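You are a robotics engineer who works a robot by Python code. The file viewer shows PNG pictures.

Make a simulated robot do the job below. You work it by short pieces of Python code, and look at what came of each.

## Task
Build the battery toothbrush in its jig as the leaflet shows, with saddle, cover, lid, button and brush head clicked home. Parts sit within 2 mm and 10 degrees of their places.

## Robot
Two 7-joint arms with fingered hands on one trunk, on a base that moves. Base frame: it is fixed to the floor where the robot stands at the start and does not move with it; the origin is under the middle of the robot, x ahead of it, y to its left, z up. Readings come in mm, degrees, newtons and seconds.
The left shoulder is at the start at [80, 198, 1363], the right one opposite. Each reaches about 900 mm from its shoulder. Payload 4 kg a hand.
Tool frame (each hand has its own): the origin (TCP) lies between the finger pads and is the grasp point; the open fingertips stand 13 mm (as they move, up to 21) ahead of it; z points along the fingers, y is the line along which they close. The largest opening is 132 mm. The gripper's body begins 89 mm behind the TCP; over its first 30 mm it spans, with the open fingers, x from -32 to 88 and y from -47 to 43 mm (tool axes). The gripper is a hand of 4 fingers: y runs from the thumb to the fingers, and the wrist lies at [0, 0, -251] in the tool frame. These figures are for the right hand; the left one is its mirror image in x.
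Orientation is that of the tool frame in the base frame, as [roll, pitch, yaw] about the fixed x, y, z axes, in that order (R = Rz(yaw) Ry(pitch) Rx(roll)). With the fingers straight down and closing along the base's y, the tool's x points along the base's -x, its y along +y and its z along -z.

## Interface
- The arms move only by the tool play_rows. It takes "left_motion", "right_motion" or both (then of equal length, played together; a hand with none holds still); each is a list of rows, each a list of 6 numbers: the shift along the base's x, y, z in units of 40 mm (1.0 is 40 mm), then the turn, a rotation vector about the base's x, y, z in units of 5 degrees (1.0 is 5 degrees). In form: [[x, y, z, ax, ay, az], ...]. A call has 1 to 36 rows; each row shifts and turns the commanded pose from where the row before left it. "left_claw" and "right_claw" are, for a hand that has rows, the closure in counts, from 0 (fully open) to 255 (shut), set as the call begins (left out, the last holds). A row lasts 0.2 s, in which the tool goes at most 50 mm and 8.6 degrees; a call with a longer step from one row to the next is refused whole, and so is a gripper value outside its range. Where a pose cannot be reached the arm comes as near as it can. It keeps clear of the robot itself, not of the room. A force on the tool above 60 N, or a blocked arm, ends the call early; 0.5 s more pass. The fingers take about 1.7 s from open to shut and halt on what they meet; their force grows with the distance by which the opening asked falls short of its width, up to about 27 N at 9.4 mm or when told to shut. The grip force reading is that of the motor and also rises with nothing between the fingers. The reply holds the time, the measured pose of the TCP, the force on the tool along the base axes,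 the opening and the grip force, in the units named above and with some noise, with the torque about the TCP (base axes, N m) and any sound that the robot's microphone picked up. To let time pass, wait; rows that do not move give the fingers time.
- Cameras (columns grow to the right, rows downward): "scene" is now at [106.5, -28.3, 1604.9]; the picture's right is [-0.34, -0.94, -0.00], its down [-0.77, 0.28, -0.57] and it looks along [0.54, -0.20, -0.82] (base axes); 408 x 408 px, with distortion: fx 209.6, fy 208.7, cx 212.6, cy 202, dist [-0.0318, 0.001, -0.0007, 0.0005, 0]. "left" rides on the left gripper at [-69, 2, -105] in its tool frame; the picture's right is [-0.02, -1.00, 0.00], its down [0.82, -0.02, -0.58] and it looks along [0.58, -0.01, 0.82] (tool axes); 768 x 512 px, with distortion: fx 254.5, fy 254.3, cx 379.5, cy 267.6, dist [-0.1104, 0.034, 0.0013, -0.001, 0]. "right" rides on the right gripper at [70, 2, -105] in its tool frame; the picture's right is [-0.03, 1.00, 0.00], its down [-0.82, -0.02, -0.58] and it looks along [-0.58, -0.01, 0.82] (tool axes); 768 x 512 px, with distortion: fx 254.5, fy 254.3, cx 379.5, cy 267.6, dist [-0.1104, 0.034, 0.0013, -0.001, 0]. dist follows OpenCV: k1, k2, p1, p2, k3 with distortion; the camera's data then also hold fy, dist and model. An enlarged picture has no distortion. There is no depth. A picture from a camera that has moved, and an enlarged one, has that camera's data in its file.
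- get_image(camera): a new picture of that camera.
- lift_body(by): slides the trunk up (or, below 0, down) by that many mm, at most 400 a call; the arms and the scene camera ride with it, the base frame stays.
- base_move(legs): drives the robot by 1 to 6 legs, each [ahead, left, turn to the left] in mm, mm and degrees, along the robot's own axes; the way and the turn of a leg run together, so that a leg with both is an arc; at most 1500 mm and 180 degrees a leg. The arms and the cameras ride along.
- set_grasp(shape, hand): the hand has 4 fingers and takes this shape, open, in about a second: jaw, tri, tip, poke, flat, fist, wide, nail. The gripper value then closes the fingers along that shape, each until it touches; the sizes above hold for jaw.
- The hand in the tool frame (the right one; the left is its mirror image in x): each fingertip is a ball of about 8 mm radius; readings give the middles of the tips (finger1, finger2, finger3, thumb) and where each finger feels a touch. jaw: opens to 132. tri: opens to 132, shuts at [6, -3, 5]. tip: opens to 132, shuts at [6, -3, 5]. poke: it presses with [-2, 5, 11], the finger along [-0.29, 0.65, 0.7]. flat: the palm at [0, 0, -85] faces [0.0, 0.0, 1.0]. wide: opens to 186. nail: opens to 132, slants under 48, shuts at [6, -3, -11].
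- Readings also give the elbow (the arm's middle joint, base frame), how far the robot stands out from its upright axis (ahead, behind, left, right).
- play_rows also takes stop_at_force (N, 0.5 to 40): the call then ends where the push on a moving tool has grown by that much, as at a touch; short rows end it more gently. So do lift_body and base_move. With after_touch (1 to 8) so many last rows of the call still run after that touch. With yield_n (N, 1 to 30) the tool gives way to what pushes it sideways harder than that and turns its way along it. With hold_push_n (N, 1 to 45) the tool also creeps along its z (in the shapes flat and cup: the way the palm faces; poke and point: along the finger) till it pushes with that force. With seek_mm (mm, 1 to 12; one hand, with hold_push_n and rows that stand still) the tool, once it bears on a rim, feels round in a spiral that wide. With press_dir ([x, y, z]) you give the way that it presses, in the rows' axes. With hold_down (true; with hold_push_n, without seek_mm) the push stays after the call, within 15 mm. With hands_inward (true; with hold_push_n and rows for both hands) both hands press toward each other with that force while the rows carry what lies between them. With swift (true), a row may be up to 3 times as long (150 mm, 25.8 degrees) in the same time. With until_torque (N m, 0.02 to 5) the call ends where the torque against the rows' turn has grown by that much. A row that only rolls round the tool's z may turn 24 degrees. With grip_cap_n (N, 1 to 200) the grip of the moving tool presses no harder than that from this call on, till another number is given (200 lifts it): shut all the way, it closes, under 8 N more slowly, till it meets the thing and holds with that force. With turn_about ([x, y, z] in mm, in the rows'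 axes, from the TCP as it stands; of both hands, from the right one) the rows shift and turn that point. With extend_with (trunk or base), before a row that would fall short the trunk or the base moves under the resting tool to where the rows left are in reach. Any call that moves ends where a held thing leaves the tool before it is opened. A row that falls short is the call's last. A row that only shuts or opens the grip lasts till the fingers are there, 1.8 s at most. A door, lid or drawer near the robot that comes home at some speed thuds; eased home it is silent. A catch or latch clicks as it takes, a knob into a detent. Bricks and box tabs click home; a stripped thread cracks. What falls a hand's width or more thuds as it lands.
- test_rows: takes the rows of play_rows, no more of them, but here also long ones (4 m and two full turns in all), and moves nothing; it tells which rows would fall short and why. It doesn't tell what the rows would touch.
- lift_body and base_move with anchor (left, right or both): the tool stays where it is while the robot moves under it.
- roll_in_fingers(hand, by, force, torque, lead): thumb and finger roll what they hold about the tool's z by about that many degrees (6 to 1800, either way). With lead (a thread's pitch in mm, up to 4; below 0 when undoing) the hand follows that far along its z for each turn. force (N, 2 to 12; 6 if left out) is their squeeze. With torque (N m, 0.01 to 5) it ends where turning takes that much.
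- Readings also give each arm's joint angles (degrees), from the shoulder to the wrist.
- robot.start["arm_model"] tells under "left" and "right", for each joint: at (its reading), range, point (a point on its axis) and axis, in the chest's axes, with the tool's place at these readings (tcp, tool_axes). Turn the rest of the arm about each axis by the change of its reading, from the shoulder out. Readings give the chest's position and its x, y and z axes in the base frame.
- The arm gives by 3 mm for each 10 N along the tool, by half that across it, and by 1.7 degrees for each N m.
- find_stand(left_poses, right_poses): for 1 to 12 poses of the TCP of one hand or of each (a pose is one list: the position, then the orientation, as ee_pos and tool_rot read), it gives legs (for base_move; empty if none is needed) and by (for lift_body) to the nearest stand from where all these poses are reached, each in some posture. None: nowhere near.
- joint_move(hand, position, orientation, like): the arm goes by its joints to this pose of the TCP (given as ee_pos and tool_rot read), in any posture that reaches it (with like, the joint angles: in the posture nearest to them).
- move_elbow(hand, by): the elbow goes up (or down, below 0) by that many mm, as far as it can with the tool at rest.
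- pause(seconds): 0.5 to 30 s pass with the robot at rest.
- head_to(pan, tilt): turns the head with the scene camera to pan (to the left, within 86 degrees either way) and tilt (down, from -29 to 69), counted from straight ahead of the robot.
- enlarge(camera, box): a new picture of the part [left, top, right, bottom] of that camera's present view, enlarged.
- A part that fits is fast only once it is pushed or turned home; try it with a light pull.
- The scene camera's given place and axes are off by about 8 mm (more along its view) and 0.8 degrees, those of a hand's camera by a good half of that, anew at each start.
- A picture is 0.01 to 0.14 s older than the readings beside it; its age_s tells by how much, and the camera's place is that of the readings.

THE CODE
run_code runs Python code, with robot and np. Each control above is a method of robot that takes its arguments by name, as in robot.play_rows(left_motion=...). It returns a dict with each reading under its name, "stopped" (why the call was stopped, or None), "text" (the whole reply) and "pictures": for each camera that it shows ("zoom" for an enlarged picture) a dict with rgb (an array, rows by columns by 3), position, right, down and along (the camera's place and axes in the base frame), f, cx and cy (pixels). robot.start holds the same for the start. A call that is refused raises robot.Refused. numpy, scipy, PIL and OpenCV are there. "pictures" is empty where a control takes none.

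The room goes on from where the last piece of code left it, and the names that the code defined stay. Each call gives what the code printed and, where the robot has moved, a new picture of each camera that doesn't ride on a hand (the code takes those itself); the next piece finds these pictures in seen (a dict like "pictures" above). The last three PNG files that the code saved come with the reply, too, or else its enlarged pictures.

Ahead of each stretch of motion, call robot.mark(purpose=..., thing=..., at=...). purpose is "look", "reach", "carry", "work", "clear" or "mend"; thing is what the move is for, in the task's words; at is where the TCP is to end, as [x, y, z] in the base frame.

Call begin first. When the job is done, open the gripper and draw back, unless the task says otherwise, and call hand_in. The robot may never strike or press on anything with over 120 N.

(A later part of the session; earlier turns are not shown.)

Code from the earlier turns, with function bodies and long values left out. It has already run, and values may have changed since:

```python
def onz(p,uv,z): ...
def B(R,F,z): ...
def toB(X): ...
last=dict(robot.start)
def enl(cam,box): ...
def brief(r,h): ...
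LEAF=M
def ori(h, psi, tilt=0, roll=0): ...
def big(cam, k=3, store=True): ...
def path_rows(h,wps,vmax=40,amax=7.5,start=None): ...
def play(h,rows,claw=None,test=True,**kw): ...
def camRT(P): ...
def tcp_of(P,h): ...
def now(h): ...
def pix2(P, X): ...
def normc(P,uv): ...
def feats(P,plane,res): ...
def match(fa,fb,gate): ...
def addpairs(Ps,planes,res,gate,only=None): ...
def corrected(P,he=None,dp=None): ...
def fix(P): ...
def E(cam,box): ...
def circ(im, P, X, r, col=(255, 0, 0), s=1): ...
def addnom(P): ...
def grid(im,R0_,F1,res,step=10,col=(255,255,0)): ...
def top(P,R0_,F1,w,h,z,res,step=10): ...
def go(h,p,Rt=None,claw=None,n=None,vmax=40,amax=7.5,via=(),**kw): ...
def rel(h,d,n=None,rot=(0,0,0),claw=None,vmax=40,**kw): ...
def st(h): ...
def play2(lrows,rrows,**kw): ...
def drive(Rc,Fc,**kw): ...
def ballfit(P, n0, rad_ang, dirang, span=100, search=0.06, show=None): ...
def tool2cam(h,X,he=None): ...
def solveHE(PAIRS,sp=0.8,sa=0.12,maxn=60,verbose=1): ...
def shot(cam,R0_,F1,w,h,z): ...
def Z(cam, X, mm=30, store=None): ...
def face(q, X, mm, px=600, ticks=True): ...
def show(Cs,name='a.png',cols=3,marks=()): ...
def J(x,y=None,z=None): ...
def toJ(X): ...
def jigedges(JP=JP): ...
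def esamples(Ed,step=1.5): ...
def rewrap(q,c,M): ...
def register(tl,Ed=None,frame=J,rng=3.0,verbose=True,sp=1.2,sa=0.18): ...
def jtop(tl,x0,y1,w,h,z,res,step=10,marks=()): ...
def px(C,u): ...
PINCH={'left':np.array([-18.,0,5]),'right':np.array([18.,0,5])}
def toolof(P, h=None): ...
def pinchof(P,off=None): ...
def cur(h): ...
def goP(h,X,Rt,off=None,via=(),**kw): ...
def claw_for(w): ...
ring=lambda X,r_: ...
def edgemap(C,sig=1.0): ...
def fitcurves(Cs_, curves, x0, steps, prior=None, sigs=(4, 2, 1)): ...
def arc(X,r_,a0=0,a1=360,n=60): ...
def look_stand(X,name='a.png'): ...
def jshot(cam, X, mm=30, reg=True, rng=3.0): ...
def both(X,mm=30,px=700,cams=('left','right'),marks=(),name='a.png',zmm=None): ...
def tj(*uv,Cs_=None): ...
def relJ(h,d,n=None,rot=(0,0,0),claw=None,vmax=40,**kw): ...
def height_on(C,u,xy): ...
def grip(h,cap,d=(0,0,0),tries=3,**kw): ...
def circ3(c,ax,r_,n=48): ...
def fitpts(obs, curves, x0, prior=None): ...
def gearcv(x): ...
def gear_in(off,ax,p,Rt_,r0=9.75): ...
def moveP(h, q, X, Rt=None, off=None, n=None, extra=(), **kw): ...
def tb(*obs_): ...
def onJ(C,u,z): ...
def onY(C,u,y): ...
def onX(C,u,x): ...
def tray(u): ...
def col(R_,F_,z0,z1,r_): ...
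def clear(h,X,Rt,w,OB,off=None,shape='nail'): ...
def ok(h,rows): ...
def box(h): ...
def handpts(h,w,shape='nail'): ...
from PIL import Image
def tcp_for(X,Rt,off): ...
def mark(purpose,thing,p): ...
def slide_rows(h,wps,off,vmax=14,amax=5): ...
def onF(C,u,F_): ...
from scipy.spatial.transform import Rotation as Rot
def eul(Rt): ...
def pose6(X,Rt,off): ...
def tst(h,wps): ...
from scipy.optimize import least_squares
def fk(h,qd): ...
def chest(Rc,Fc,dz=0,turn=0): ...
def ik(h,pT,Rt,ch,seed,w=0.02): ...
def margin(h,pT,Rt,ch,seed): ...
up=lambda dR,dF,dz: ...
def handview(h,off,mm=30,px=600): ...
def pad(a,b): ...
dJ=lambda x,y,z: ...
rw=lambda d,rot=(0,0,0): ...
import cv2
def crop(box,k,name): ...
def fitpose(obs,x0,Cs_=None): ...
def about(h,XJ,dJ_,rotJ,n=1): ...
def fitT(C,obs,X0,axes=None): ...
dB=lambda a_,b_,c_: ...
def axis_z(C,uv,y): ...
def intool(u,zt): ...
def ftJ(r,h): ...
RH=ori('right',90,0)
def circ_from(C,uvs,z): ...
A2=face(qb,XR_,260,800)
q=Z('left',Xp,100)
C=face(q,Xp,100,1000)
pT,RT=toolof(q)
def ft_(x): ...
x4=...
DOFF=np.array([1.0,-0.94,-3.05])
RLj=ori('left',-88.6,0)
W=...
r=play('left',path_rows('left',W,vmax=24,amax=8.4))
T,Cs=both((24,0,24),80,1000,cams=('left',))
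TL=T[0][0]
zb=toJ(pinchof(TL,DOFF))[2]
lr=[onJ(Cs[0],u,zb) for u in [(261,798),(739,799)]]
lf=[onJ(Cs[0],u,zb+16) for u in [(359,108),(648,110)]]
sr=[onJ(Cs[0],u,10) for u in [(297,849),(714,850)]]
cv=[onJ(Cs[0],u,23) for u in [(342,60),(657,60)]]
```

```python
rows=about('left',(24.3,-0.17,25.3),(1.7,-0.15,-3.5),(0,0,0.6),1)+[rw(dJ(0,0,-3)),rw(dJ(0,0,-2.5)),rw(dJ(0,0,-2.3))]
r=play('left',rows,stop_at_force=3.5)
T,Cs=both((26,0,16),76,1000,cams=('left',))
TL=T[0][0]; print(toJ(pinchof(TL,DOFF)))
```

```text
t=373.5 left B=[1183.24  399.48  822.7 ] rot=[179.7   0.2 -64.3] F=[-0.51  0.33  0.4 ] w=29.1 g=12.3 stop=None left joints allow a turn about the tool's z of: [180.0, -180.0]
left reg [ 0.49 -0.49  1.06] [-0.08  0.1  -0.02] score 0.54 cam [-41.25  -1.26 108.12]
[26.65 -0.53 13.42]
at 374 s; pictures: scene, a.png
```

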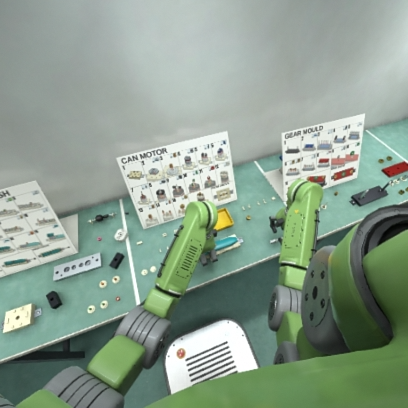

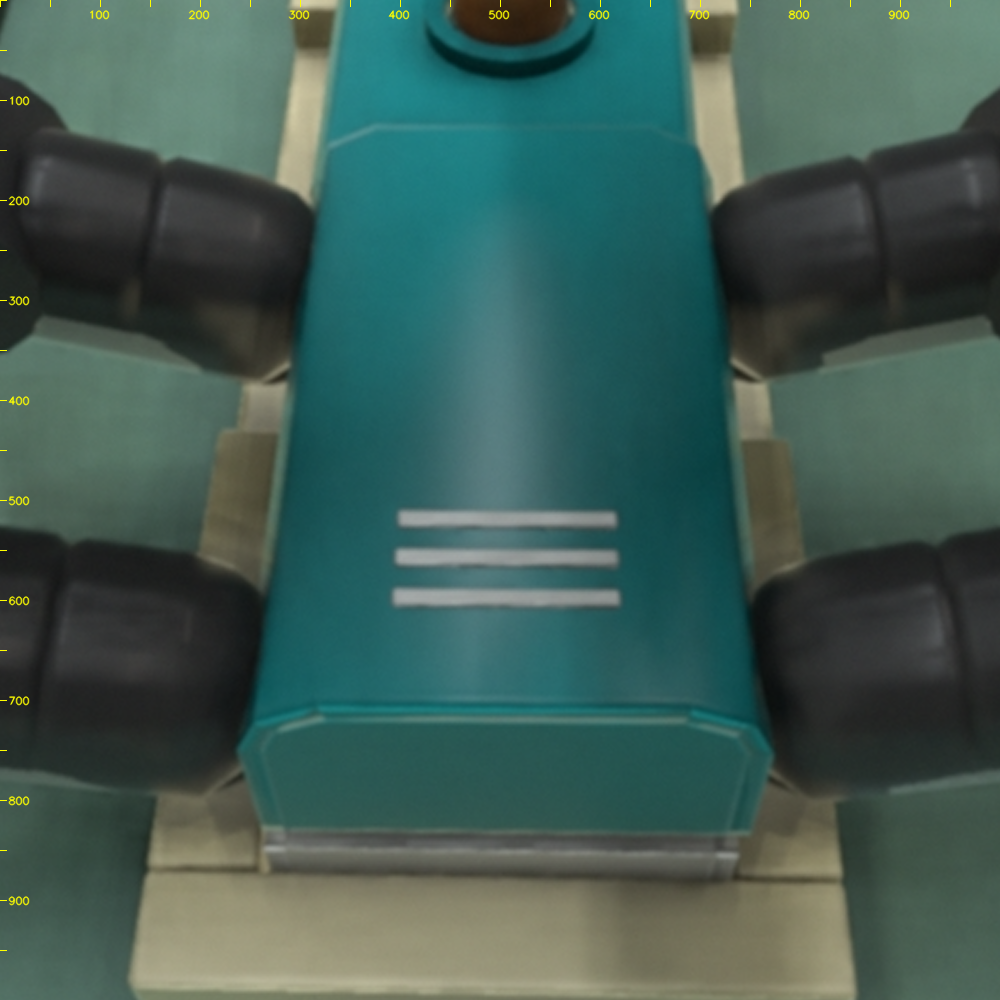

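```python
zb=toJ(pinchof(TL,DOFF))[2]
lr=[onJ(Cs[0],u,zb) for u in [(261,829),(751,834)]]; print('lid rear',lr,np.mean(lr,axis=0))
lf=[onJ(Cs[0],u,zb+16) for u in [(377,124),(653,128)]]; print('lid front top',lf,np.mean(lf,axis=0))
sr=[onJ(Cs[0],u,10) for u in [(264,848),(739,855)]]; print('shell rear',sr,np.mean(sr,axis=0))
cv=[onJ(Cs[0],u,23) for u in [(327,100),(691,100)]]; print('cover',cv,np.mean(cv,axis=0),'ring',circ_from(Cs[0],[(427,20),(460,50),(510,62),(560,50),(593,20)],28.5))
```

```text
lid rear [array([ 0.12, 15.58, 13.42]), array([  0.37, -17.38,  13.42])] [ 0.25 -0.9  13.42]
lid front top [array([52.95, 10.24, 29.42]), array([ 52.88, -11.66,  29.42])] [52.91 -0.71 29.42]
shell rear [array([ 0.21, 15.82, 10.  ]), array([  0.32, -17.01,  10.  ])] [ 0.27 -0.6  10.  ]
cover [array([63.72, 15.74, 23.  ]), array([ 64.31, -15.98,  23.  ])] [64.01 -0.12 23.  ] ring (array([69.53, -0.08]), 7.3)
at 374 s; pictures: none, as the robot has not moved
```

```python
r=play('left',[rw(dJ(0.2,0.4,-0.2))]+[rw(dJ(0,0,-1.0))]*4,stop_at_force=4)
T,Cs=both((26,0,16),76,900,cams=('left',))
TL=T[0][0]; print(toJ(pinchof(TL,DOFF)))
```

```text
t=374.8 left B=[1182.54  400.12  820.4 ] rot=[180.    0.1 -64.4] F=[ 0.2  -1.29  4.3 ] w=29.1 g=12.0 stop=None left joints allow a turn about the tool's z of: [180.0, -180.0]
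left reg [0.79 0.94 2.12] [-0.01  0.   -0.  ] score 0.52 cam [-41.22  -0.46 105.99]
[26.87  0.44 11.43]
at 375 s; pictures: scene, a.png
```

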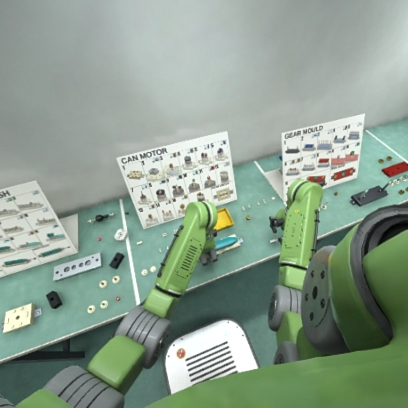

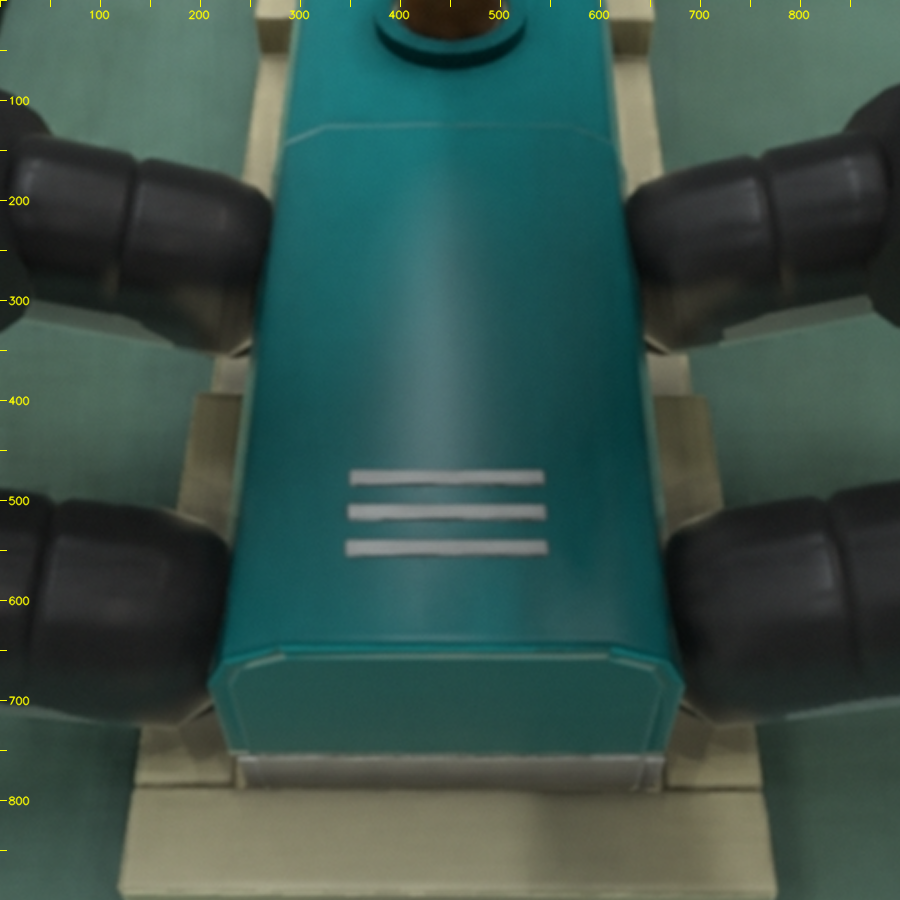

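```python
mark('work','lid',now('left')[0]-np.array([0,0,1]))
r=play('left',[[0]*6]*6,claw=255,grip_cap_n=20,hold_push_n=12)
print(ftJ(r,'left'),r['left_ee_pos'][2],r.get('left_touch'))
T,Cs=both((26,0,16),76,900,cams=('left',))
TL=T[0][0]; print(toJ(pinchof(TL,DOFF)))
```

```text
t=376.2 left B=[1183.12  400.19  818.2 ] rot=[-179.6   -0.3  -64.3] F=[-1.63 -2.45 11.7 ] w=29.3 g=19.4 stop=None left joints allow a turn about the tool's z of: [180.0, -180.0] | heard: snap
(array([-0.79, -0.97,  9.85]), array([ 0.  , -0.04, -0.04])) 818.2 [[-17.8, 16.3, -10.1], [19.2, 16.6, -9.8], [17.5, -17.0, -10.0], [-19.9, -16.7, -9.6]]
left reg [ 0.5  -0.23  0.76] [-0.03  0.19  0.07] score 0.57 cam [-41.43  -0.83 103.86]
[27.15  0.67  9.67]
at 376 s; pictures: scene, a.png
```

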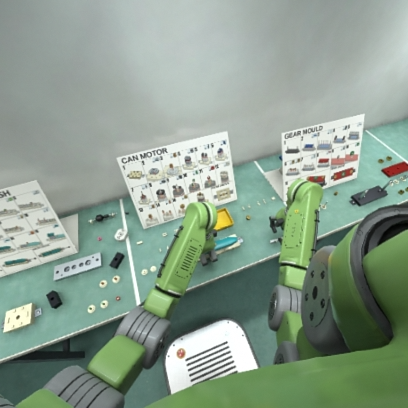

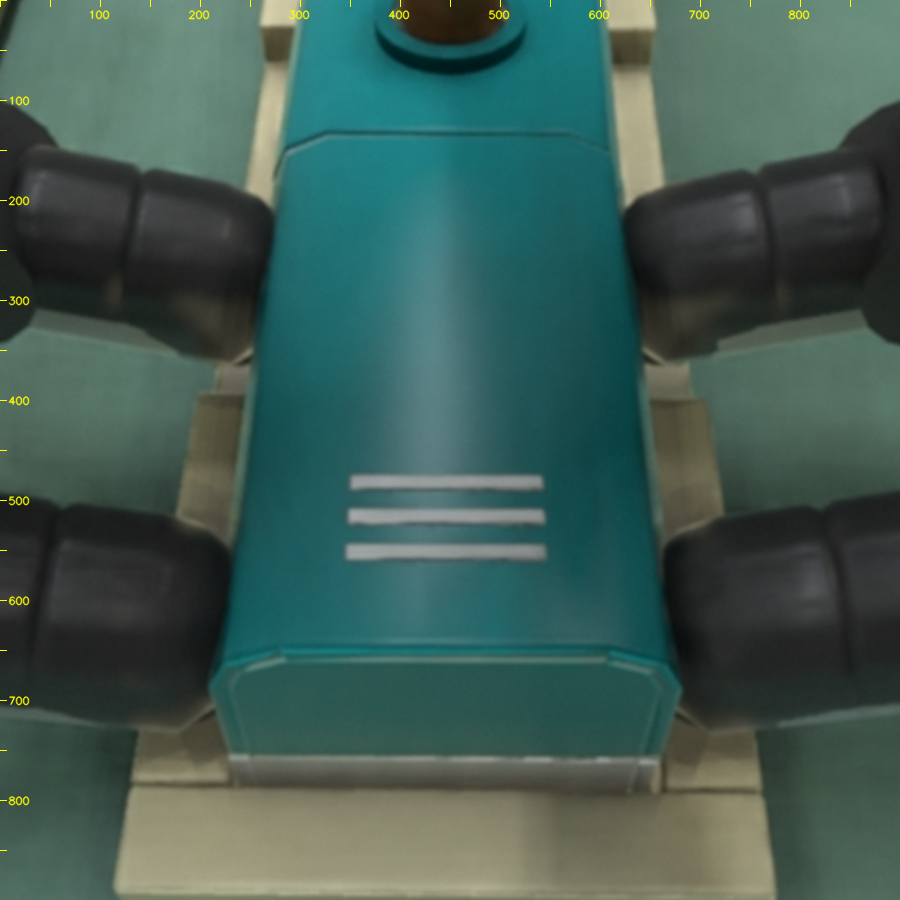

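```python
r=play('left',[rw((0,0,2.5)),rw((0,0,2.5)),rw((0,0,2.0)),[0]*6,[0]*6],grip_cap_n=10)
print(ftJ(r,'left'),r['left_ee_pos'][2])
T,Cs=both((26,0,16),76,900,cams=('left',))
TL=T[0][0]; print(toJ(pinchof(TL,DOFF)))
```

```text
t=377.3 left B=[1182.89  399.42  819.3 ] rot=[-179.8    0.   -64.3] F=[0.92 0.36 0.4 ] w=28.9 g=10.4 stop=None left joints allow a turn about the tool's z of: [180.0, -180.0]
(array([1.86, 0.32, 0.16]), array([0.01, 0.01, 0.04])) 819.3
left reg [-0.44  0.21  1.47] [0.   0.1  0.05] score 0.56 cam [-41.9   -0.76 105.15]
[26.44  0.42 10.77]
at 377 s; pictures: scene, a.png
```

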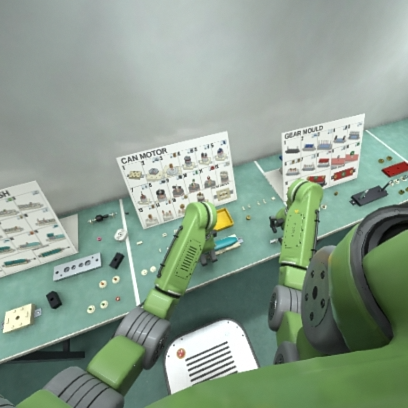

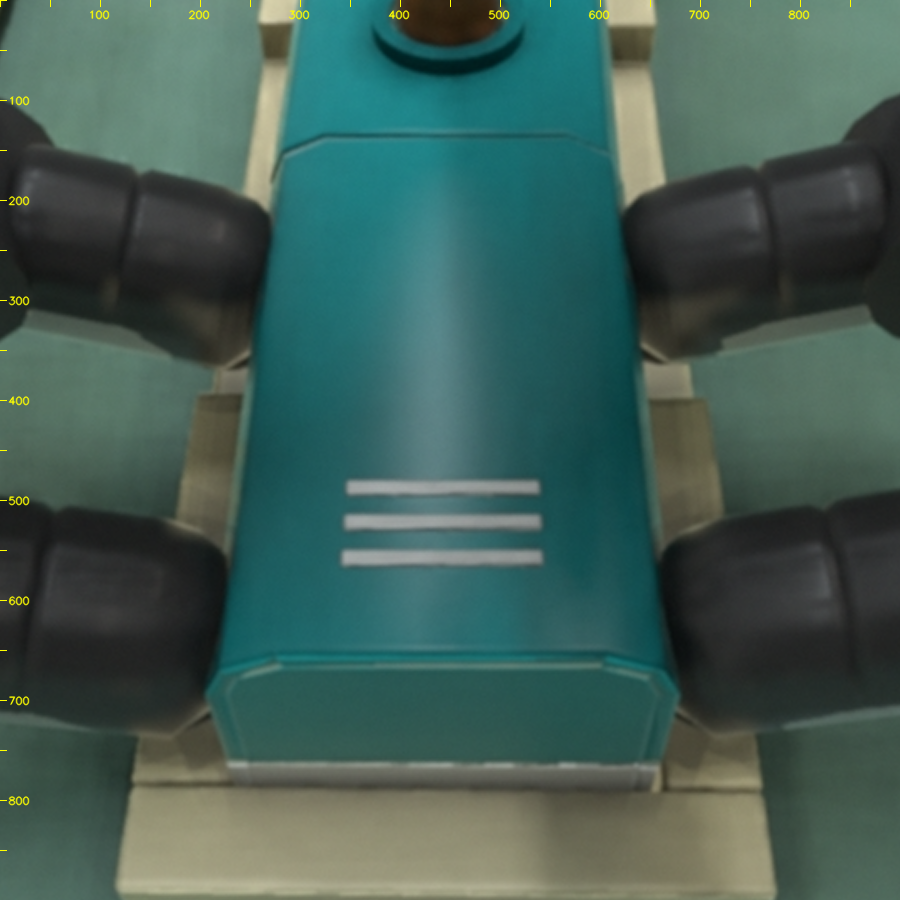

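```python
r=play('left',[rw(dJ(0.2,0,1.4)),[0]*6,[0]*6])
print(ftJ(r,'left'),r['left_ee_pos'][2])
T,Cs=both((26,0,16),76,900,cams=('left',))
TL=T[0][0]; print(toJ(pinchof(TL,DOFF)))
# surroundings of the pink ring
P_=lambda u,z: toB(onz(A2,u,z)).round(0)
print('ring',toB(onz(A2,(490,295),808)),'leaf corner',P_((236,258),800))
c=onz(A2,(288,565),800); print('alu',toB(c),height_on(A2,(288,538),c[:2]),P_((386,455),800))
c=onz(A2,(368,707),800); print('black',toB(c),height_on(A2,(368,667),c[:2]),P_((536,660),800),P_((513,560),825),P_((346,604),825))
c=onz(A2,(668,529),800); print('bell',toB(c),height_on(A2,(668,496),c[:2]),[P_(u,818) for u in [(610,440),(622,396),(707,370),(768,420)]])
```

```text
t=378.0 left B=[1183.09  399.87  821.7 ] rot=[-179.8    0.   -64.3] F=[-0.69  0.42 -1.3 ] w=28.8 g=10.0 stop=None left joints allow a turn about the tool's z of: [180.0, -180.0]
(array([ 0.09, -0.17, -0.71]), array([ 0.  , -0.02,  0.01])) 821.7
left reg [0.69 0.88 0.71] [ 0.    0.06 -0.02] score 0.55 cam [-41.56  -0.82 106.49]
[26.72  0.34 12.08]
ring [812.39 600.27 808.  ] leaf corner [729. 571. 800.]
alu [814.51 480.58 800.  ] 815.775644275256 [817. 532. 800.]
black [863.98 452.74 800.  ] 824.3678852515371 [898. 495. 800.] [880. 508. 825.] [847. 467. 825.]
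bell [906.67 558.84 800.  ] 818.714303597744 [array([879., 567., 818.]), array([873., 583., 818.]), array([891., 607., 818.]), array([917., 601., 818.])]
at 379 s; pictures: scene, a.png
```

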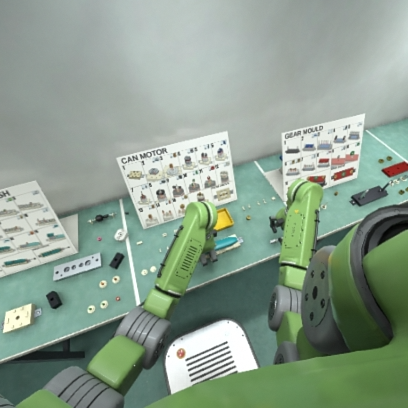

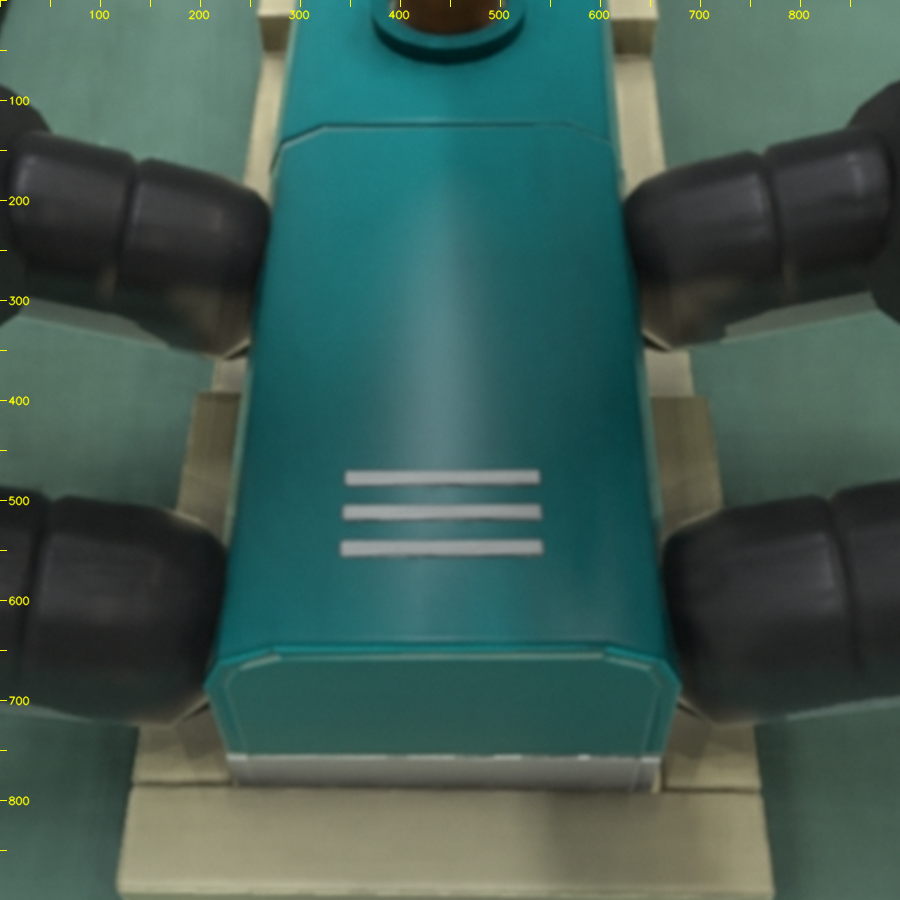

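```python
r=play('left',[rw((0,0,-1.0)),rw((0,0,-0.8))]); print(ftJ(r,'left'))
mark('clear','lid',now('left')[0]+np.array([0,0,25]))
r=play('left',[[0]*6,[0]*6,rw((0,0,1))],claw=claw_for(38),grip_cap_n=200)
RRg=ori('left',-15,40); XRg=B(812.4,600.3,806)
p0,R0=now('left')
Lr=RRg.apply([0,0,1]); Lr[2]=0; Lr/=np.linalg.norm(Lr)
W=[(p0+np.array([0,0,26]),R0),(tcp_for(B(1020,460,858),ori('left',-50,15),PINCH['left']),ori('left',-50,15)),(tcp_for(B(830,560,850),ori('left',-17,36),PINCH['left']),ori('left',-17,36)),(tcp_for(XRg+np.array([0,0,14])-3*Lr,RRg,PINCH['left']),RRg)]
rowsR=path_rows('left',W,vmax=30,amax=7.5)
print(len(rowsR),robot.test_rows(left_motion=[list(map(float,x)) for x in rowsR]+[rw(3*Lr+np.array([0,0,-14]))])['text'][:400])
ql=r['left_joint angles']
print(margin('left',tcp_for(XRg,RRg,PINCH['left']),RRg,chest(1077,6,-46),[0,-15,36,80,140,100,-50]))
Ri=ori('left',-89.2,-4)
for Rc in (1130,1180,1220): print(Rc,margin('left',tcp_for(J(215,0,-8),Ri,PINCH['left']),Ri,chest(Rc,6,-46),ql),margin('right',tcp_for(J(185,0,7.6),RH,np.array([-18,0,-2.7])),RH,chest(Rc,6,-46),[0,-15,36,90,125,145,-50]))
```

```text
t=380.3 left B=[1183.21  401.13  819.2 ] rot=[-179.8    0.   -64.3] F=[0.33 0.51 0.9 ] w=28.9 g=10.1 stop=None left joints allow a turn about the tool's z of: [180.0, -180.0]
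(array([0.34, 0.5 , 0.9 ]), array([ 0.01, -0.05,  0.02]))
t=382.1 left B=[1183.66  400.93  820.8 ] rot=[-179.8    0.1  -64.3] F=[ 0.37 -0.16 -0.9 ] w=37.3 g=0.1 stop=None left joints allow a turn about the tool's z of: [180.0, -180.0]
17 left hand would fall short: row 14, 15, 16, 17 (row 14: joint 5 at its end (1 is at the shoulder); short by 14.0 mm and 2.0 degrees; another posture of the arm reaches the last pose; with extend_with the robot looks for a place from which the rows are in reach)
left fingertips at the last pose, as now bent (base frame): [[876.0, -528.0, 813.0], [903.0, -524.0, 836.0], [895.0, -470.0, 836.0], [867.
([10, 15, -12, 101, 164, 84, 43], 35.6)
1130 ([-56, 48, 2, 33, 145, 104, 24], 0.0) ([6, -27, 49, 83, 131, 133, -55], 0.0)
1180 ([-53, 31, 11, 50, 138, 118, 14], 0.0) ([-3, -27, 48, 84, 131, 133, -46], 0.0)
1220 ([-50, 22, 16, 58, 134, 124, 7], 0.0) ([-10, -27, 49, 83, 131, 133, -39], 0.0)
at 382 s; pictures: scene
```

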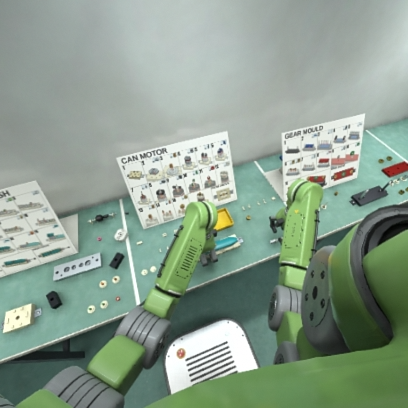

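```python
import inspect
print(PINCH)
st('left');st('right')
```

```text
{'left': array([-18. ,   0. ,  -2.7]), 'right': array([18. ,  0. , -2.7])}
left TCP [1183.2   402.43  822.41] psi,tilt,roll [-88.11   0.09   0.09]
right TCP [1477.04  350.95  844.23] psi,tilt,roll [89.66 -0.06 -0.03]
at 382 s; pictures: none, as the robot has not moved
```

```python
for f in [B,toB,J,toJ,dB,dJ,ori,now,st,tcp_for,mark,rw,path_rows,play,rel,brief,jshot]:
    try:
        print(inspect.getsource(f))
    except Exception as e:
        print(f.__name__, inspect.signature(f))
print(LEAF.shape)
Image.fromarray(LEAF).save('leaf.png')
print({k:v for k,v in last.items() if k!='text'})
```

```text
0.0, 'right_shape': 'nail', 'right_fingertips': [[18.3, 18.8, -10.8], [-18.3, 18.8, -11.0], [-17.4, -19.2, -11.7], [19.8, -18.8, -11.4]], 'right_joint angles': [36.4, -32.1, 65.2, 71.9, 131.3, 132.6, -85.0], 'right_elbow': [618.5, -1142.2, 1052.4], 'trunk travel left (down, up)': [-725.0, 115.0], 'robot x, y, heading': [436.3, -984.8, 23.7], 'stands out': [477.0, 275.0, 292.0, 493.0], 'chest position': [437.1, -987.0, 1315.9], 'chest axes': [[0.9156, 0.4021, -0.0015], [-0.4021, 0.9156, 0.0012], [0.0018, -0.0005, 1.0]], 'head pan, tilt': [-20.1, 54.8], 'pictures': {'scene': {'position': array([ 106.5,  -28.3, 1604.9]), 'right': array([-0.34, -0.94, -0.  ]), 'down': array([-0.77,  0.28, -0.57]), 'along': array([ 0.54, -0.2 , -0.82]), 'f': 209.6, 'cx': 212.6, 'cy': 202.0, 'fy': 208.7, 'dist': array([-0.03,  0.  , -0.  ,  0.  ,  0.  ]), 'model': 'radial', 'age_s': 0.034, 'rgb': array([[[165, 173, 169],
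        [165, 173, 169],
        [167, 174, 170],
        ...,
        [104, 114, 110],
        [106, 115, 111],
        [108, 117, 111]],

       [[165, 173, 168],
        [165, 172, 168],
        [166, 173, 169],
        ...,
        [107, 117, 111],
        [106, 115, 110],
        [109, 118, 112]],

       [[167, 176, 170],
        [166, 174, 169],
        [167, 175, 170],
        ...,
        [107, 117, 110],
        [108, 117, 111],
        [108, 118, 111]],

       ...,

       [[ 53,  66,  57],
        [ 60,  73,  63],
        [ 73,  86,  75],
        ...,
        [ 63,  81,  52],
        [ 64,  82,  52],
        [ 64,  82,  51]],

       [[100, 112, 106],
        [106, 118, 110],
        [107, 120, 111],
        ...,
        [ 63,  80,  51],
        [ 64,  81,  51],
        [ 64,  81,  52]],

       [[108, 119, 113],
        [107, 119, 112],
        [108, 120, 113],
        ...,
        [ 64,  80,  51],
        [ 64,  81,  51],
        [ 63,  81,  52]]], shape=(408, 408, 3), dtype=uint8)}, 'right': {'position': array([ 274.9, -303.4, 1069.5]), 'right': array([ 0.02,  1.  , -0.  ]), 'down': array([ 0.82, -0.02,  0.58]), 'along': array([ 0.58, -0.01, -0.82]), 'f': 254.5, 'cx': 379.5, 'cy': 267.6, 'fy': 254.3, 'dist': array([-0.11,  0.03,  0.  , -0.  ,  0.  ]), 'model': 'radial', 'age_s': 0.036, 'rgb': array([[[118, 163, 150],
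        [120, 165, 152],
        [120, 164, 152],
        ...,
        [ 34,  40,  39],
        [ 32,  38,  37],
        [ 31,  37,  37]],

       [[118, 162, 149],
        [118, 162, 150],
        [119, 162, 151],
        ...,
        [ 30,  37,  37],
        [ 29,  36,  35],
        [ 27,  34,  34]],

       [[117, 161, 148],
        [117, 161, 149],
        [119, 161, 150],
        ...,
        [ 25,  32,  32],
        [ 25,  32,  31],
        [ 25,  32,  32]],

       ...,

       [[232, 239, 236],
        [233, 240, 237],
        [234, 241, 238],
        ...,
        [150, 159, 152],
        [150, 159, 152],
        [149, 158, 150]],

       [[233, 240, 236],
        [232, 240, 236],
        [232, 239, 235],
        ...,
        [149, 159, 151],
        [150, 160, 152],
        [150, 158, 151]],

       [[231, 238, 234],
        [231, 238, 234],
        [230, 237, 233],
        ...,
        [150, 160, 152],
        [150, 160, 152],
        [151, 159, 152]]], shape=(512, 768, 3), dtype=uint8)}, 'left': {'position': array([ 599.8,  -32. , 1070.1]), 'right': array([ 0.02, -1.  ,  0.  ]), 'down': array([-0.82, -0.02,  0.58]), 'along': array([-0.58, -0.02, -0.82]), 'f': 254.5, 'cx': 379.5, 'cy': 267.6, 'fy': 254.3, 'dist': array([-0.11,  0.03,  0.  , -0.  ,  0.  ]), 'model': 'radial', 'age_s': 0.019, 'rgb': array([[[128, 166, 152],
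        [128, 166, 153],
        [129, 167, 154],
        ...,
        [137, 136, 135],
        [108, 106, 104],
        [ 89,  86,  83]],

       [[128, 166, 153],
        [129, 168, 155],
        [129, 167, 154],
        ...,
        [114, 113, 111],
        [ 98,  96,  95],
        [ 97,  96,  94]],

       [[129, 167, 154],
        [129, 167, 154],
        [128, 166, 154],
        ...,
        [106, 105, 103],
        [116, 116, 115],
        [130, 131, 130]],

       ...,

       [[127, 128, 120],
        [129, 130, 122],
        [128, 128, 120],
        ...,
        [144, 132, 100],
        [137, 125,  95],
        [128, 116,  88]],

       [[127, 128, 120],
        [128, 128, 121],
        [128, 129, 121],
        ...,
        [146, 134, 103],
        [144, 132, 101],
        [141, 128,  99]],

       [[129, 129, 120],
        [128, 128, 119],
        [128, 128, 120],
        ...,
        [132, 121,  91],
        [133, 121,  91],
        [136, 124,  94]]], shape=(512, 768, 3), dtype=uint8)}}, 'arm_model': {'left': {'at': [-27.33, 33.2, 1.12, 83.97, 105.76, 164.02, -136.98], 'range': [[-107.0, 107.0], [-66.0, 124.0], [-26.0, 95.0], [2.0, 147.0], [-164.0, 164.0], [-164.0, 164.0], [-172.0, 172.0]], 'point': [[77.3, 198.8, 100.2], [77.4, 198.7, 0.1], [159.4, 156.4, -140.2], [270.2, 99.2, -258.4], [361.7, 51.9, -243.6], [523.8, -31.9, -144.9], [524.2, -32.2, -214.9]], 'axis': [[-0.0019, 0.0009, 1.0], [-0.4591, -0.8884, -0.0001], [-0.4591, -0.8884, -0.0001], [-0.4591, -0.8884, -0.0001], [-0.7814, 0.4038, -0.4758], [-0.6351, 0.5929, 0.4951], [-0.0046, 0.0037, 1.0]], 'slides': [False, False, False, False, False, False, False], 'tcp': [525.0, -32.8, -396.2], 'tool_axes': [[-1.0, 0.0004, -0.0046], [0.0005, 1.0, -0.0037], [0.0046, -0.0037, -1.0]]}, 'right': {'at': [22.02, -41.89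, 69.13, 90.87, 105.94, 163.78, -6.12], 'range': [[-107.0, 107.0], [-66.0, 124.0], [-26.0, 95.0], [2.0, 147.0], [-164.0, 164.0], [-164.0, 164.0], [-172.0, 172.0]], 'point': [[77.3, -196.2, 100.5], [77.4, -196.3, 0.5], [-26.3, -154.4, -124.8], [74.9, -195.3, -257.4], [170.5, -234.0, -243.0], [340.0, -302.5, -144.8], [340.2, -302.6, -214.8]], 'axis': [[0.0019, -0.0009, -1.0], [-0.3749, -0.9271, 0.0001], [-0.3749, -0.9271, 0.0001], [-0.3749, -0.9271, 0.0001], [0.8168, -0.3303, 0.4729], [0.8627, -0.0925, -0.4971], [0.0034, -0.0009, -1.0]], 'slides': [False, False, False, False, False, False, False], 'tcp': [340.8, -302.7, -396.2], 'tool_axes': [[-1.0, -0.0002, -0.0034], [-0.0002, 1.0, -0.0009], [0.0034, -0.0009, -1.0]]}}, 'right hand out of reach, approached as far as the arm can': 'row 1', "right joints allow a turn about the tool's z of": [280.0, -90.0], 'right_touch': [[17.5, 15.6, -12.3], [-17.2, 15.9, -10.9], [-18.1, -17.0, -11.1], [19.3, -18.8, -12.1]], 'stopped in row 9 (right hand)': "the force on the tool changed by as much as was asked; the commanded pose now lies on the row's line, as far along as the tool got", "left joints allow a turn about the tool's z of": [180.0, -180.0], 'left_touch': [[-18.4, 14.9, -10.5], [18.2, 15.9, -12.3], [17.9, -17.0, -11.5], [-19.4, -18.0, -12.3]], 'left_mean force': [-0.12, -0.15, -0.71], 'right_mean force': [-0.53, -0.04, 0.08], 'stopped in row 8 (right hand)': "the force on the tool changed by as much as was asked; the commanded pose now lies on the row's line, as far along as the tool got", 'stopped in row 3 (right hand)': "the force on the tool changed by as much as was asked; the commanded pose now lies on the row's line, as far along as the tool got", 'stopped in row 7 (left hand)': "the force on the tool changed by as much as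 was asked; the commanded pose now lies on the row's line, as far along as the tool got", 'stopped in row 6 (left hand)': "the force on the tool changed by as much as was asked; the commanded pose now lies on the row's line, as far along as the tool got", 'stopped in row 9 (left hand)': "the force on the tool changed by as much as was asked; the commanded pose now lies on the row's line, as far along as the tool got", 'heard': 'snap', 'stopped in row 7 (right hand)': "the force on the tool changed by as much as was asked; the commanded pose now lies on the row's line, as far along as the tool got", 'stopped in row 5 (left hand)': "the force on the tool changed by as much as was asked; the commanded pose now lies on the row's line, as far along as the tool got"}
at 382 s; pictures: none, as the robot has not moved
```

```python
print(LEAF.shape)
s=1800/max(LEAF.shape[:2])
Image.fromarray(cv2.resize(LEAF,None,fx=s,fy=s,interpolation=cv2.INTER_CUBIC)).save('leaf.png')
print(last['left_joint angles'],last['right_joint angles'])
```

```text
(2240, 3440, 3)
[-43.3, 4.7, 28.3, 72.5, 130.8, 133.2, -3.9] [36.4, -32.1, 65.2, 71.9, 131.3, 132.6, -85.0]
at 382 s; pictures: leaf.png
```

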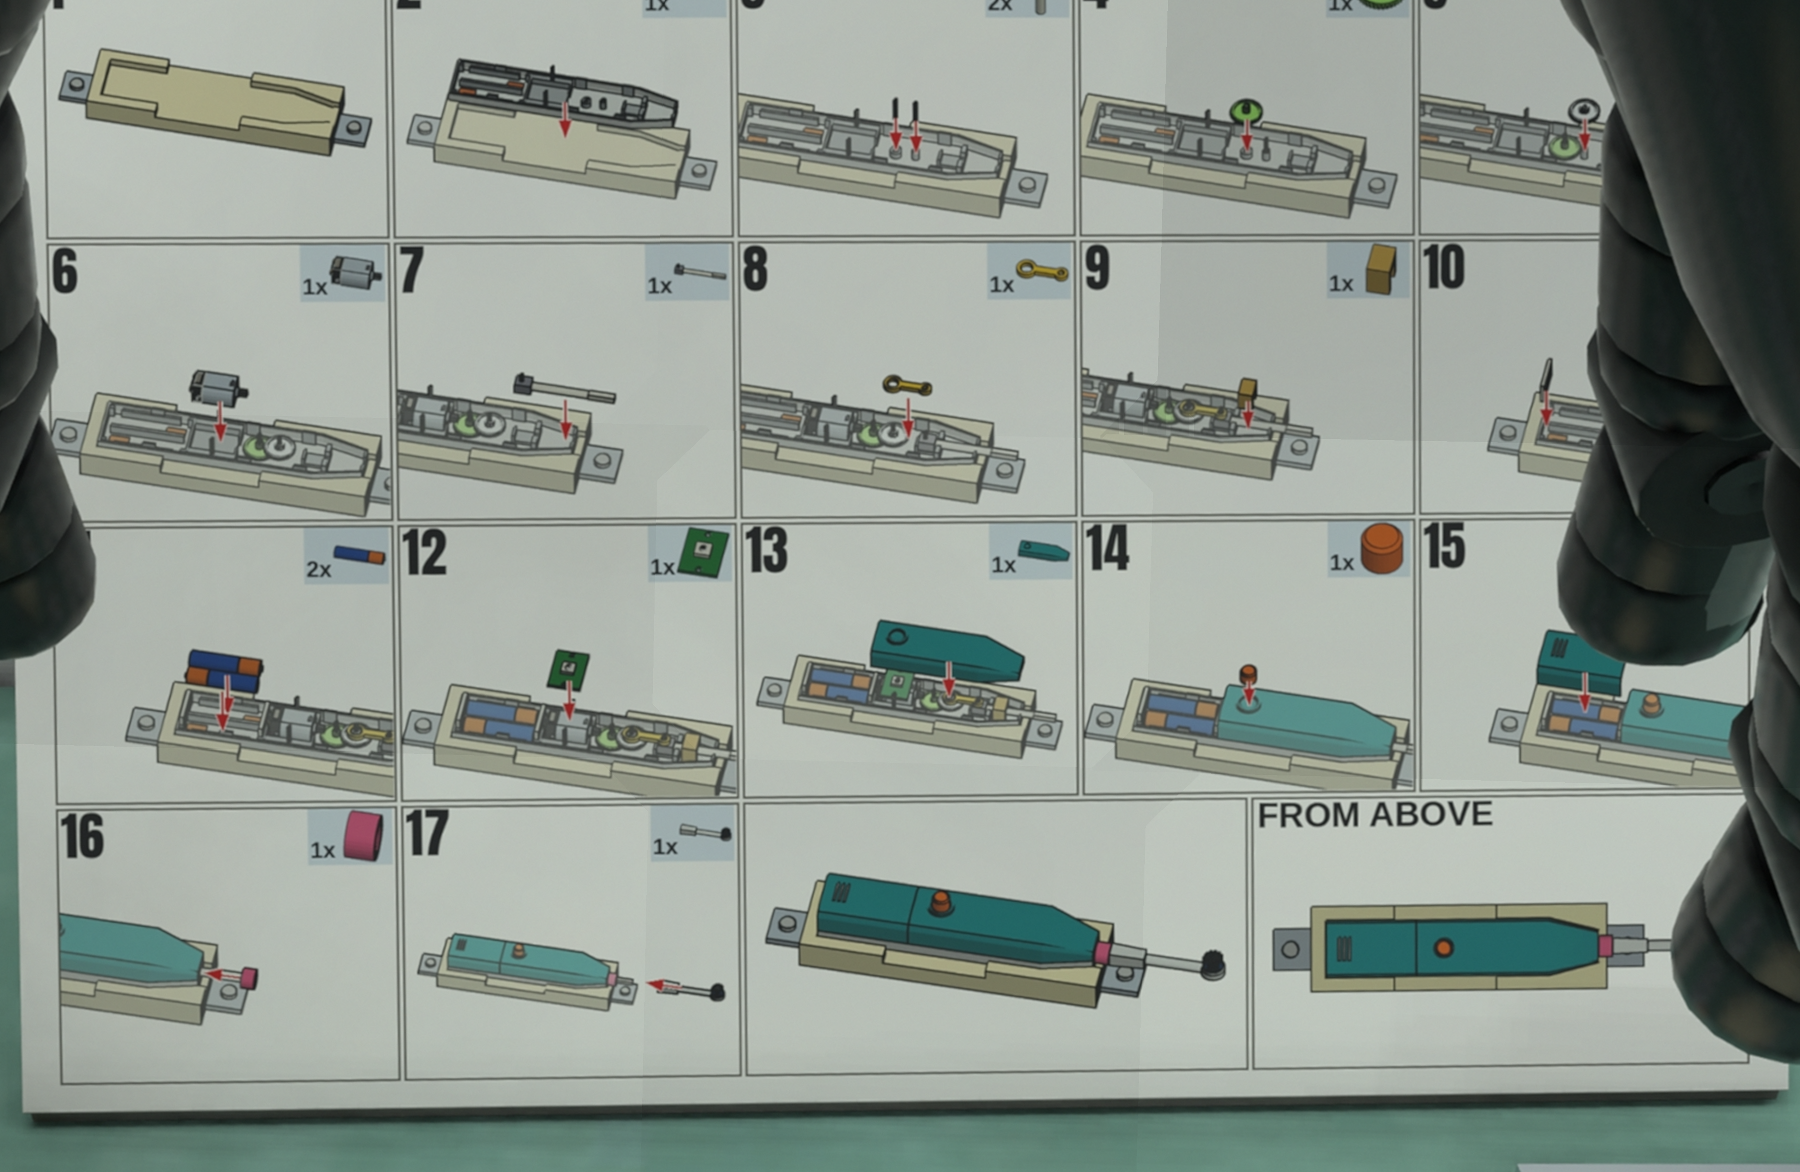

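```python
P=big('scene',3,store=False);Image.fromarray(P['rgb']).save('a.png')
RING=B(812.4,600.3,804)
Cs=[]
for cam in('scene','left'):
    try:
        q=Z(cam,RING,120);Cs.append(face(q,RING,140,700))
    except Exception as e: print(cam,e)
show(Cs,'b.png')
crop((80,1500,1420,2080),1.35,'c.png')
```

```text
at 382 s; pictures: a.png, b.png, c.png
```

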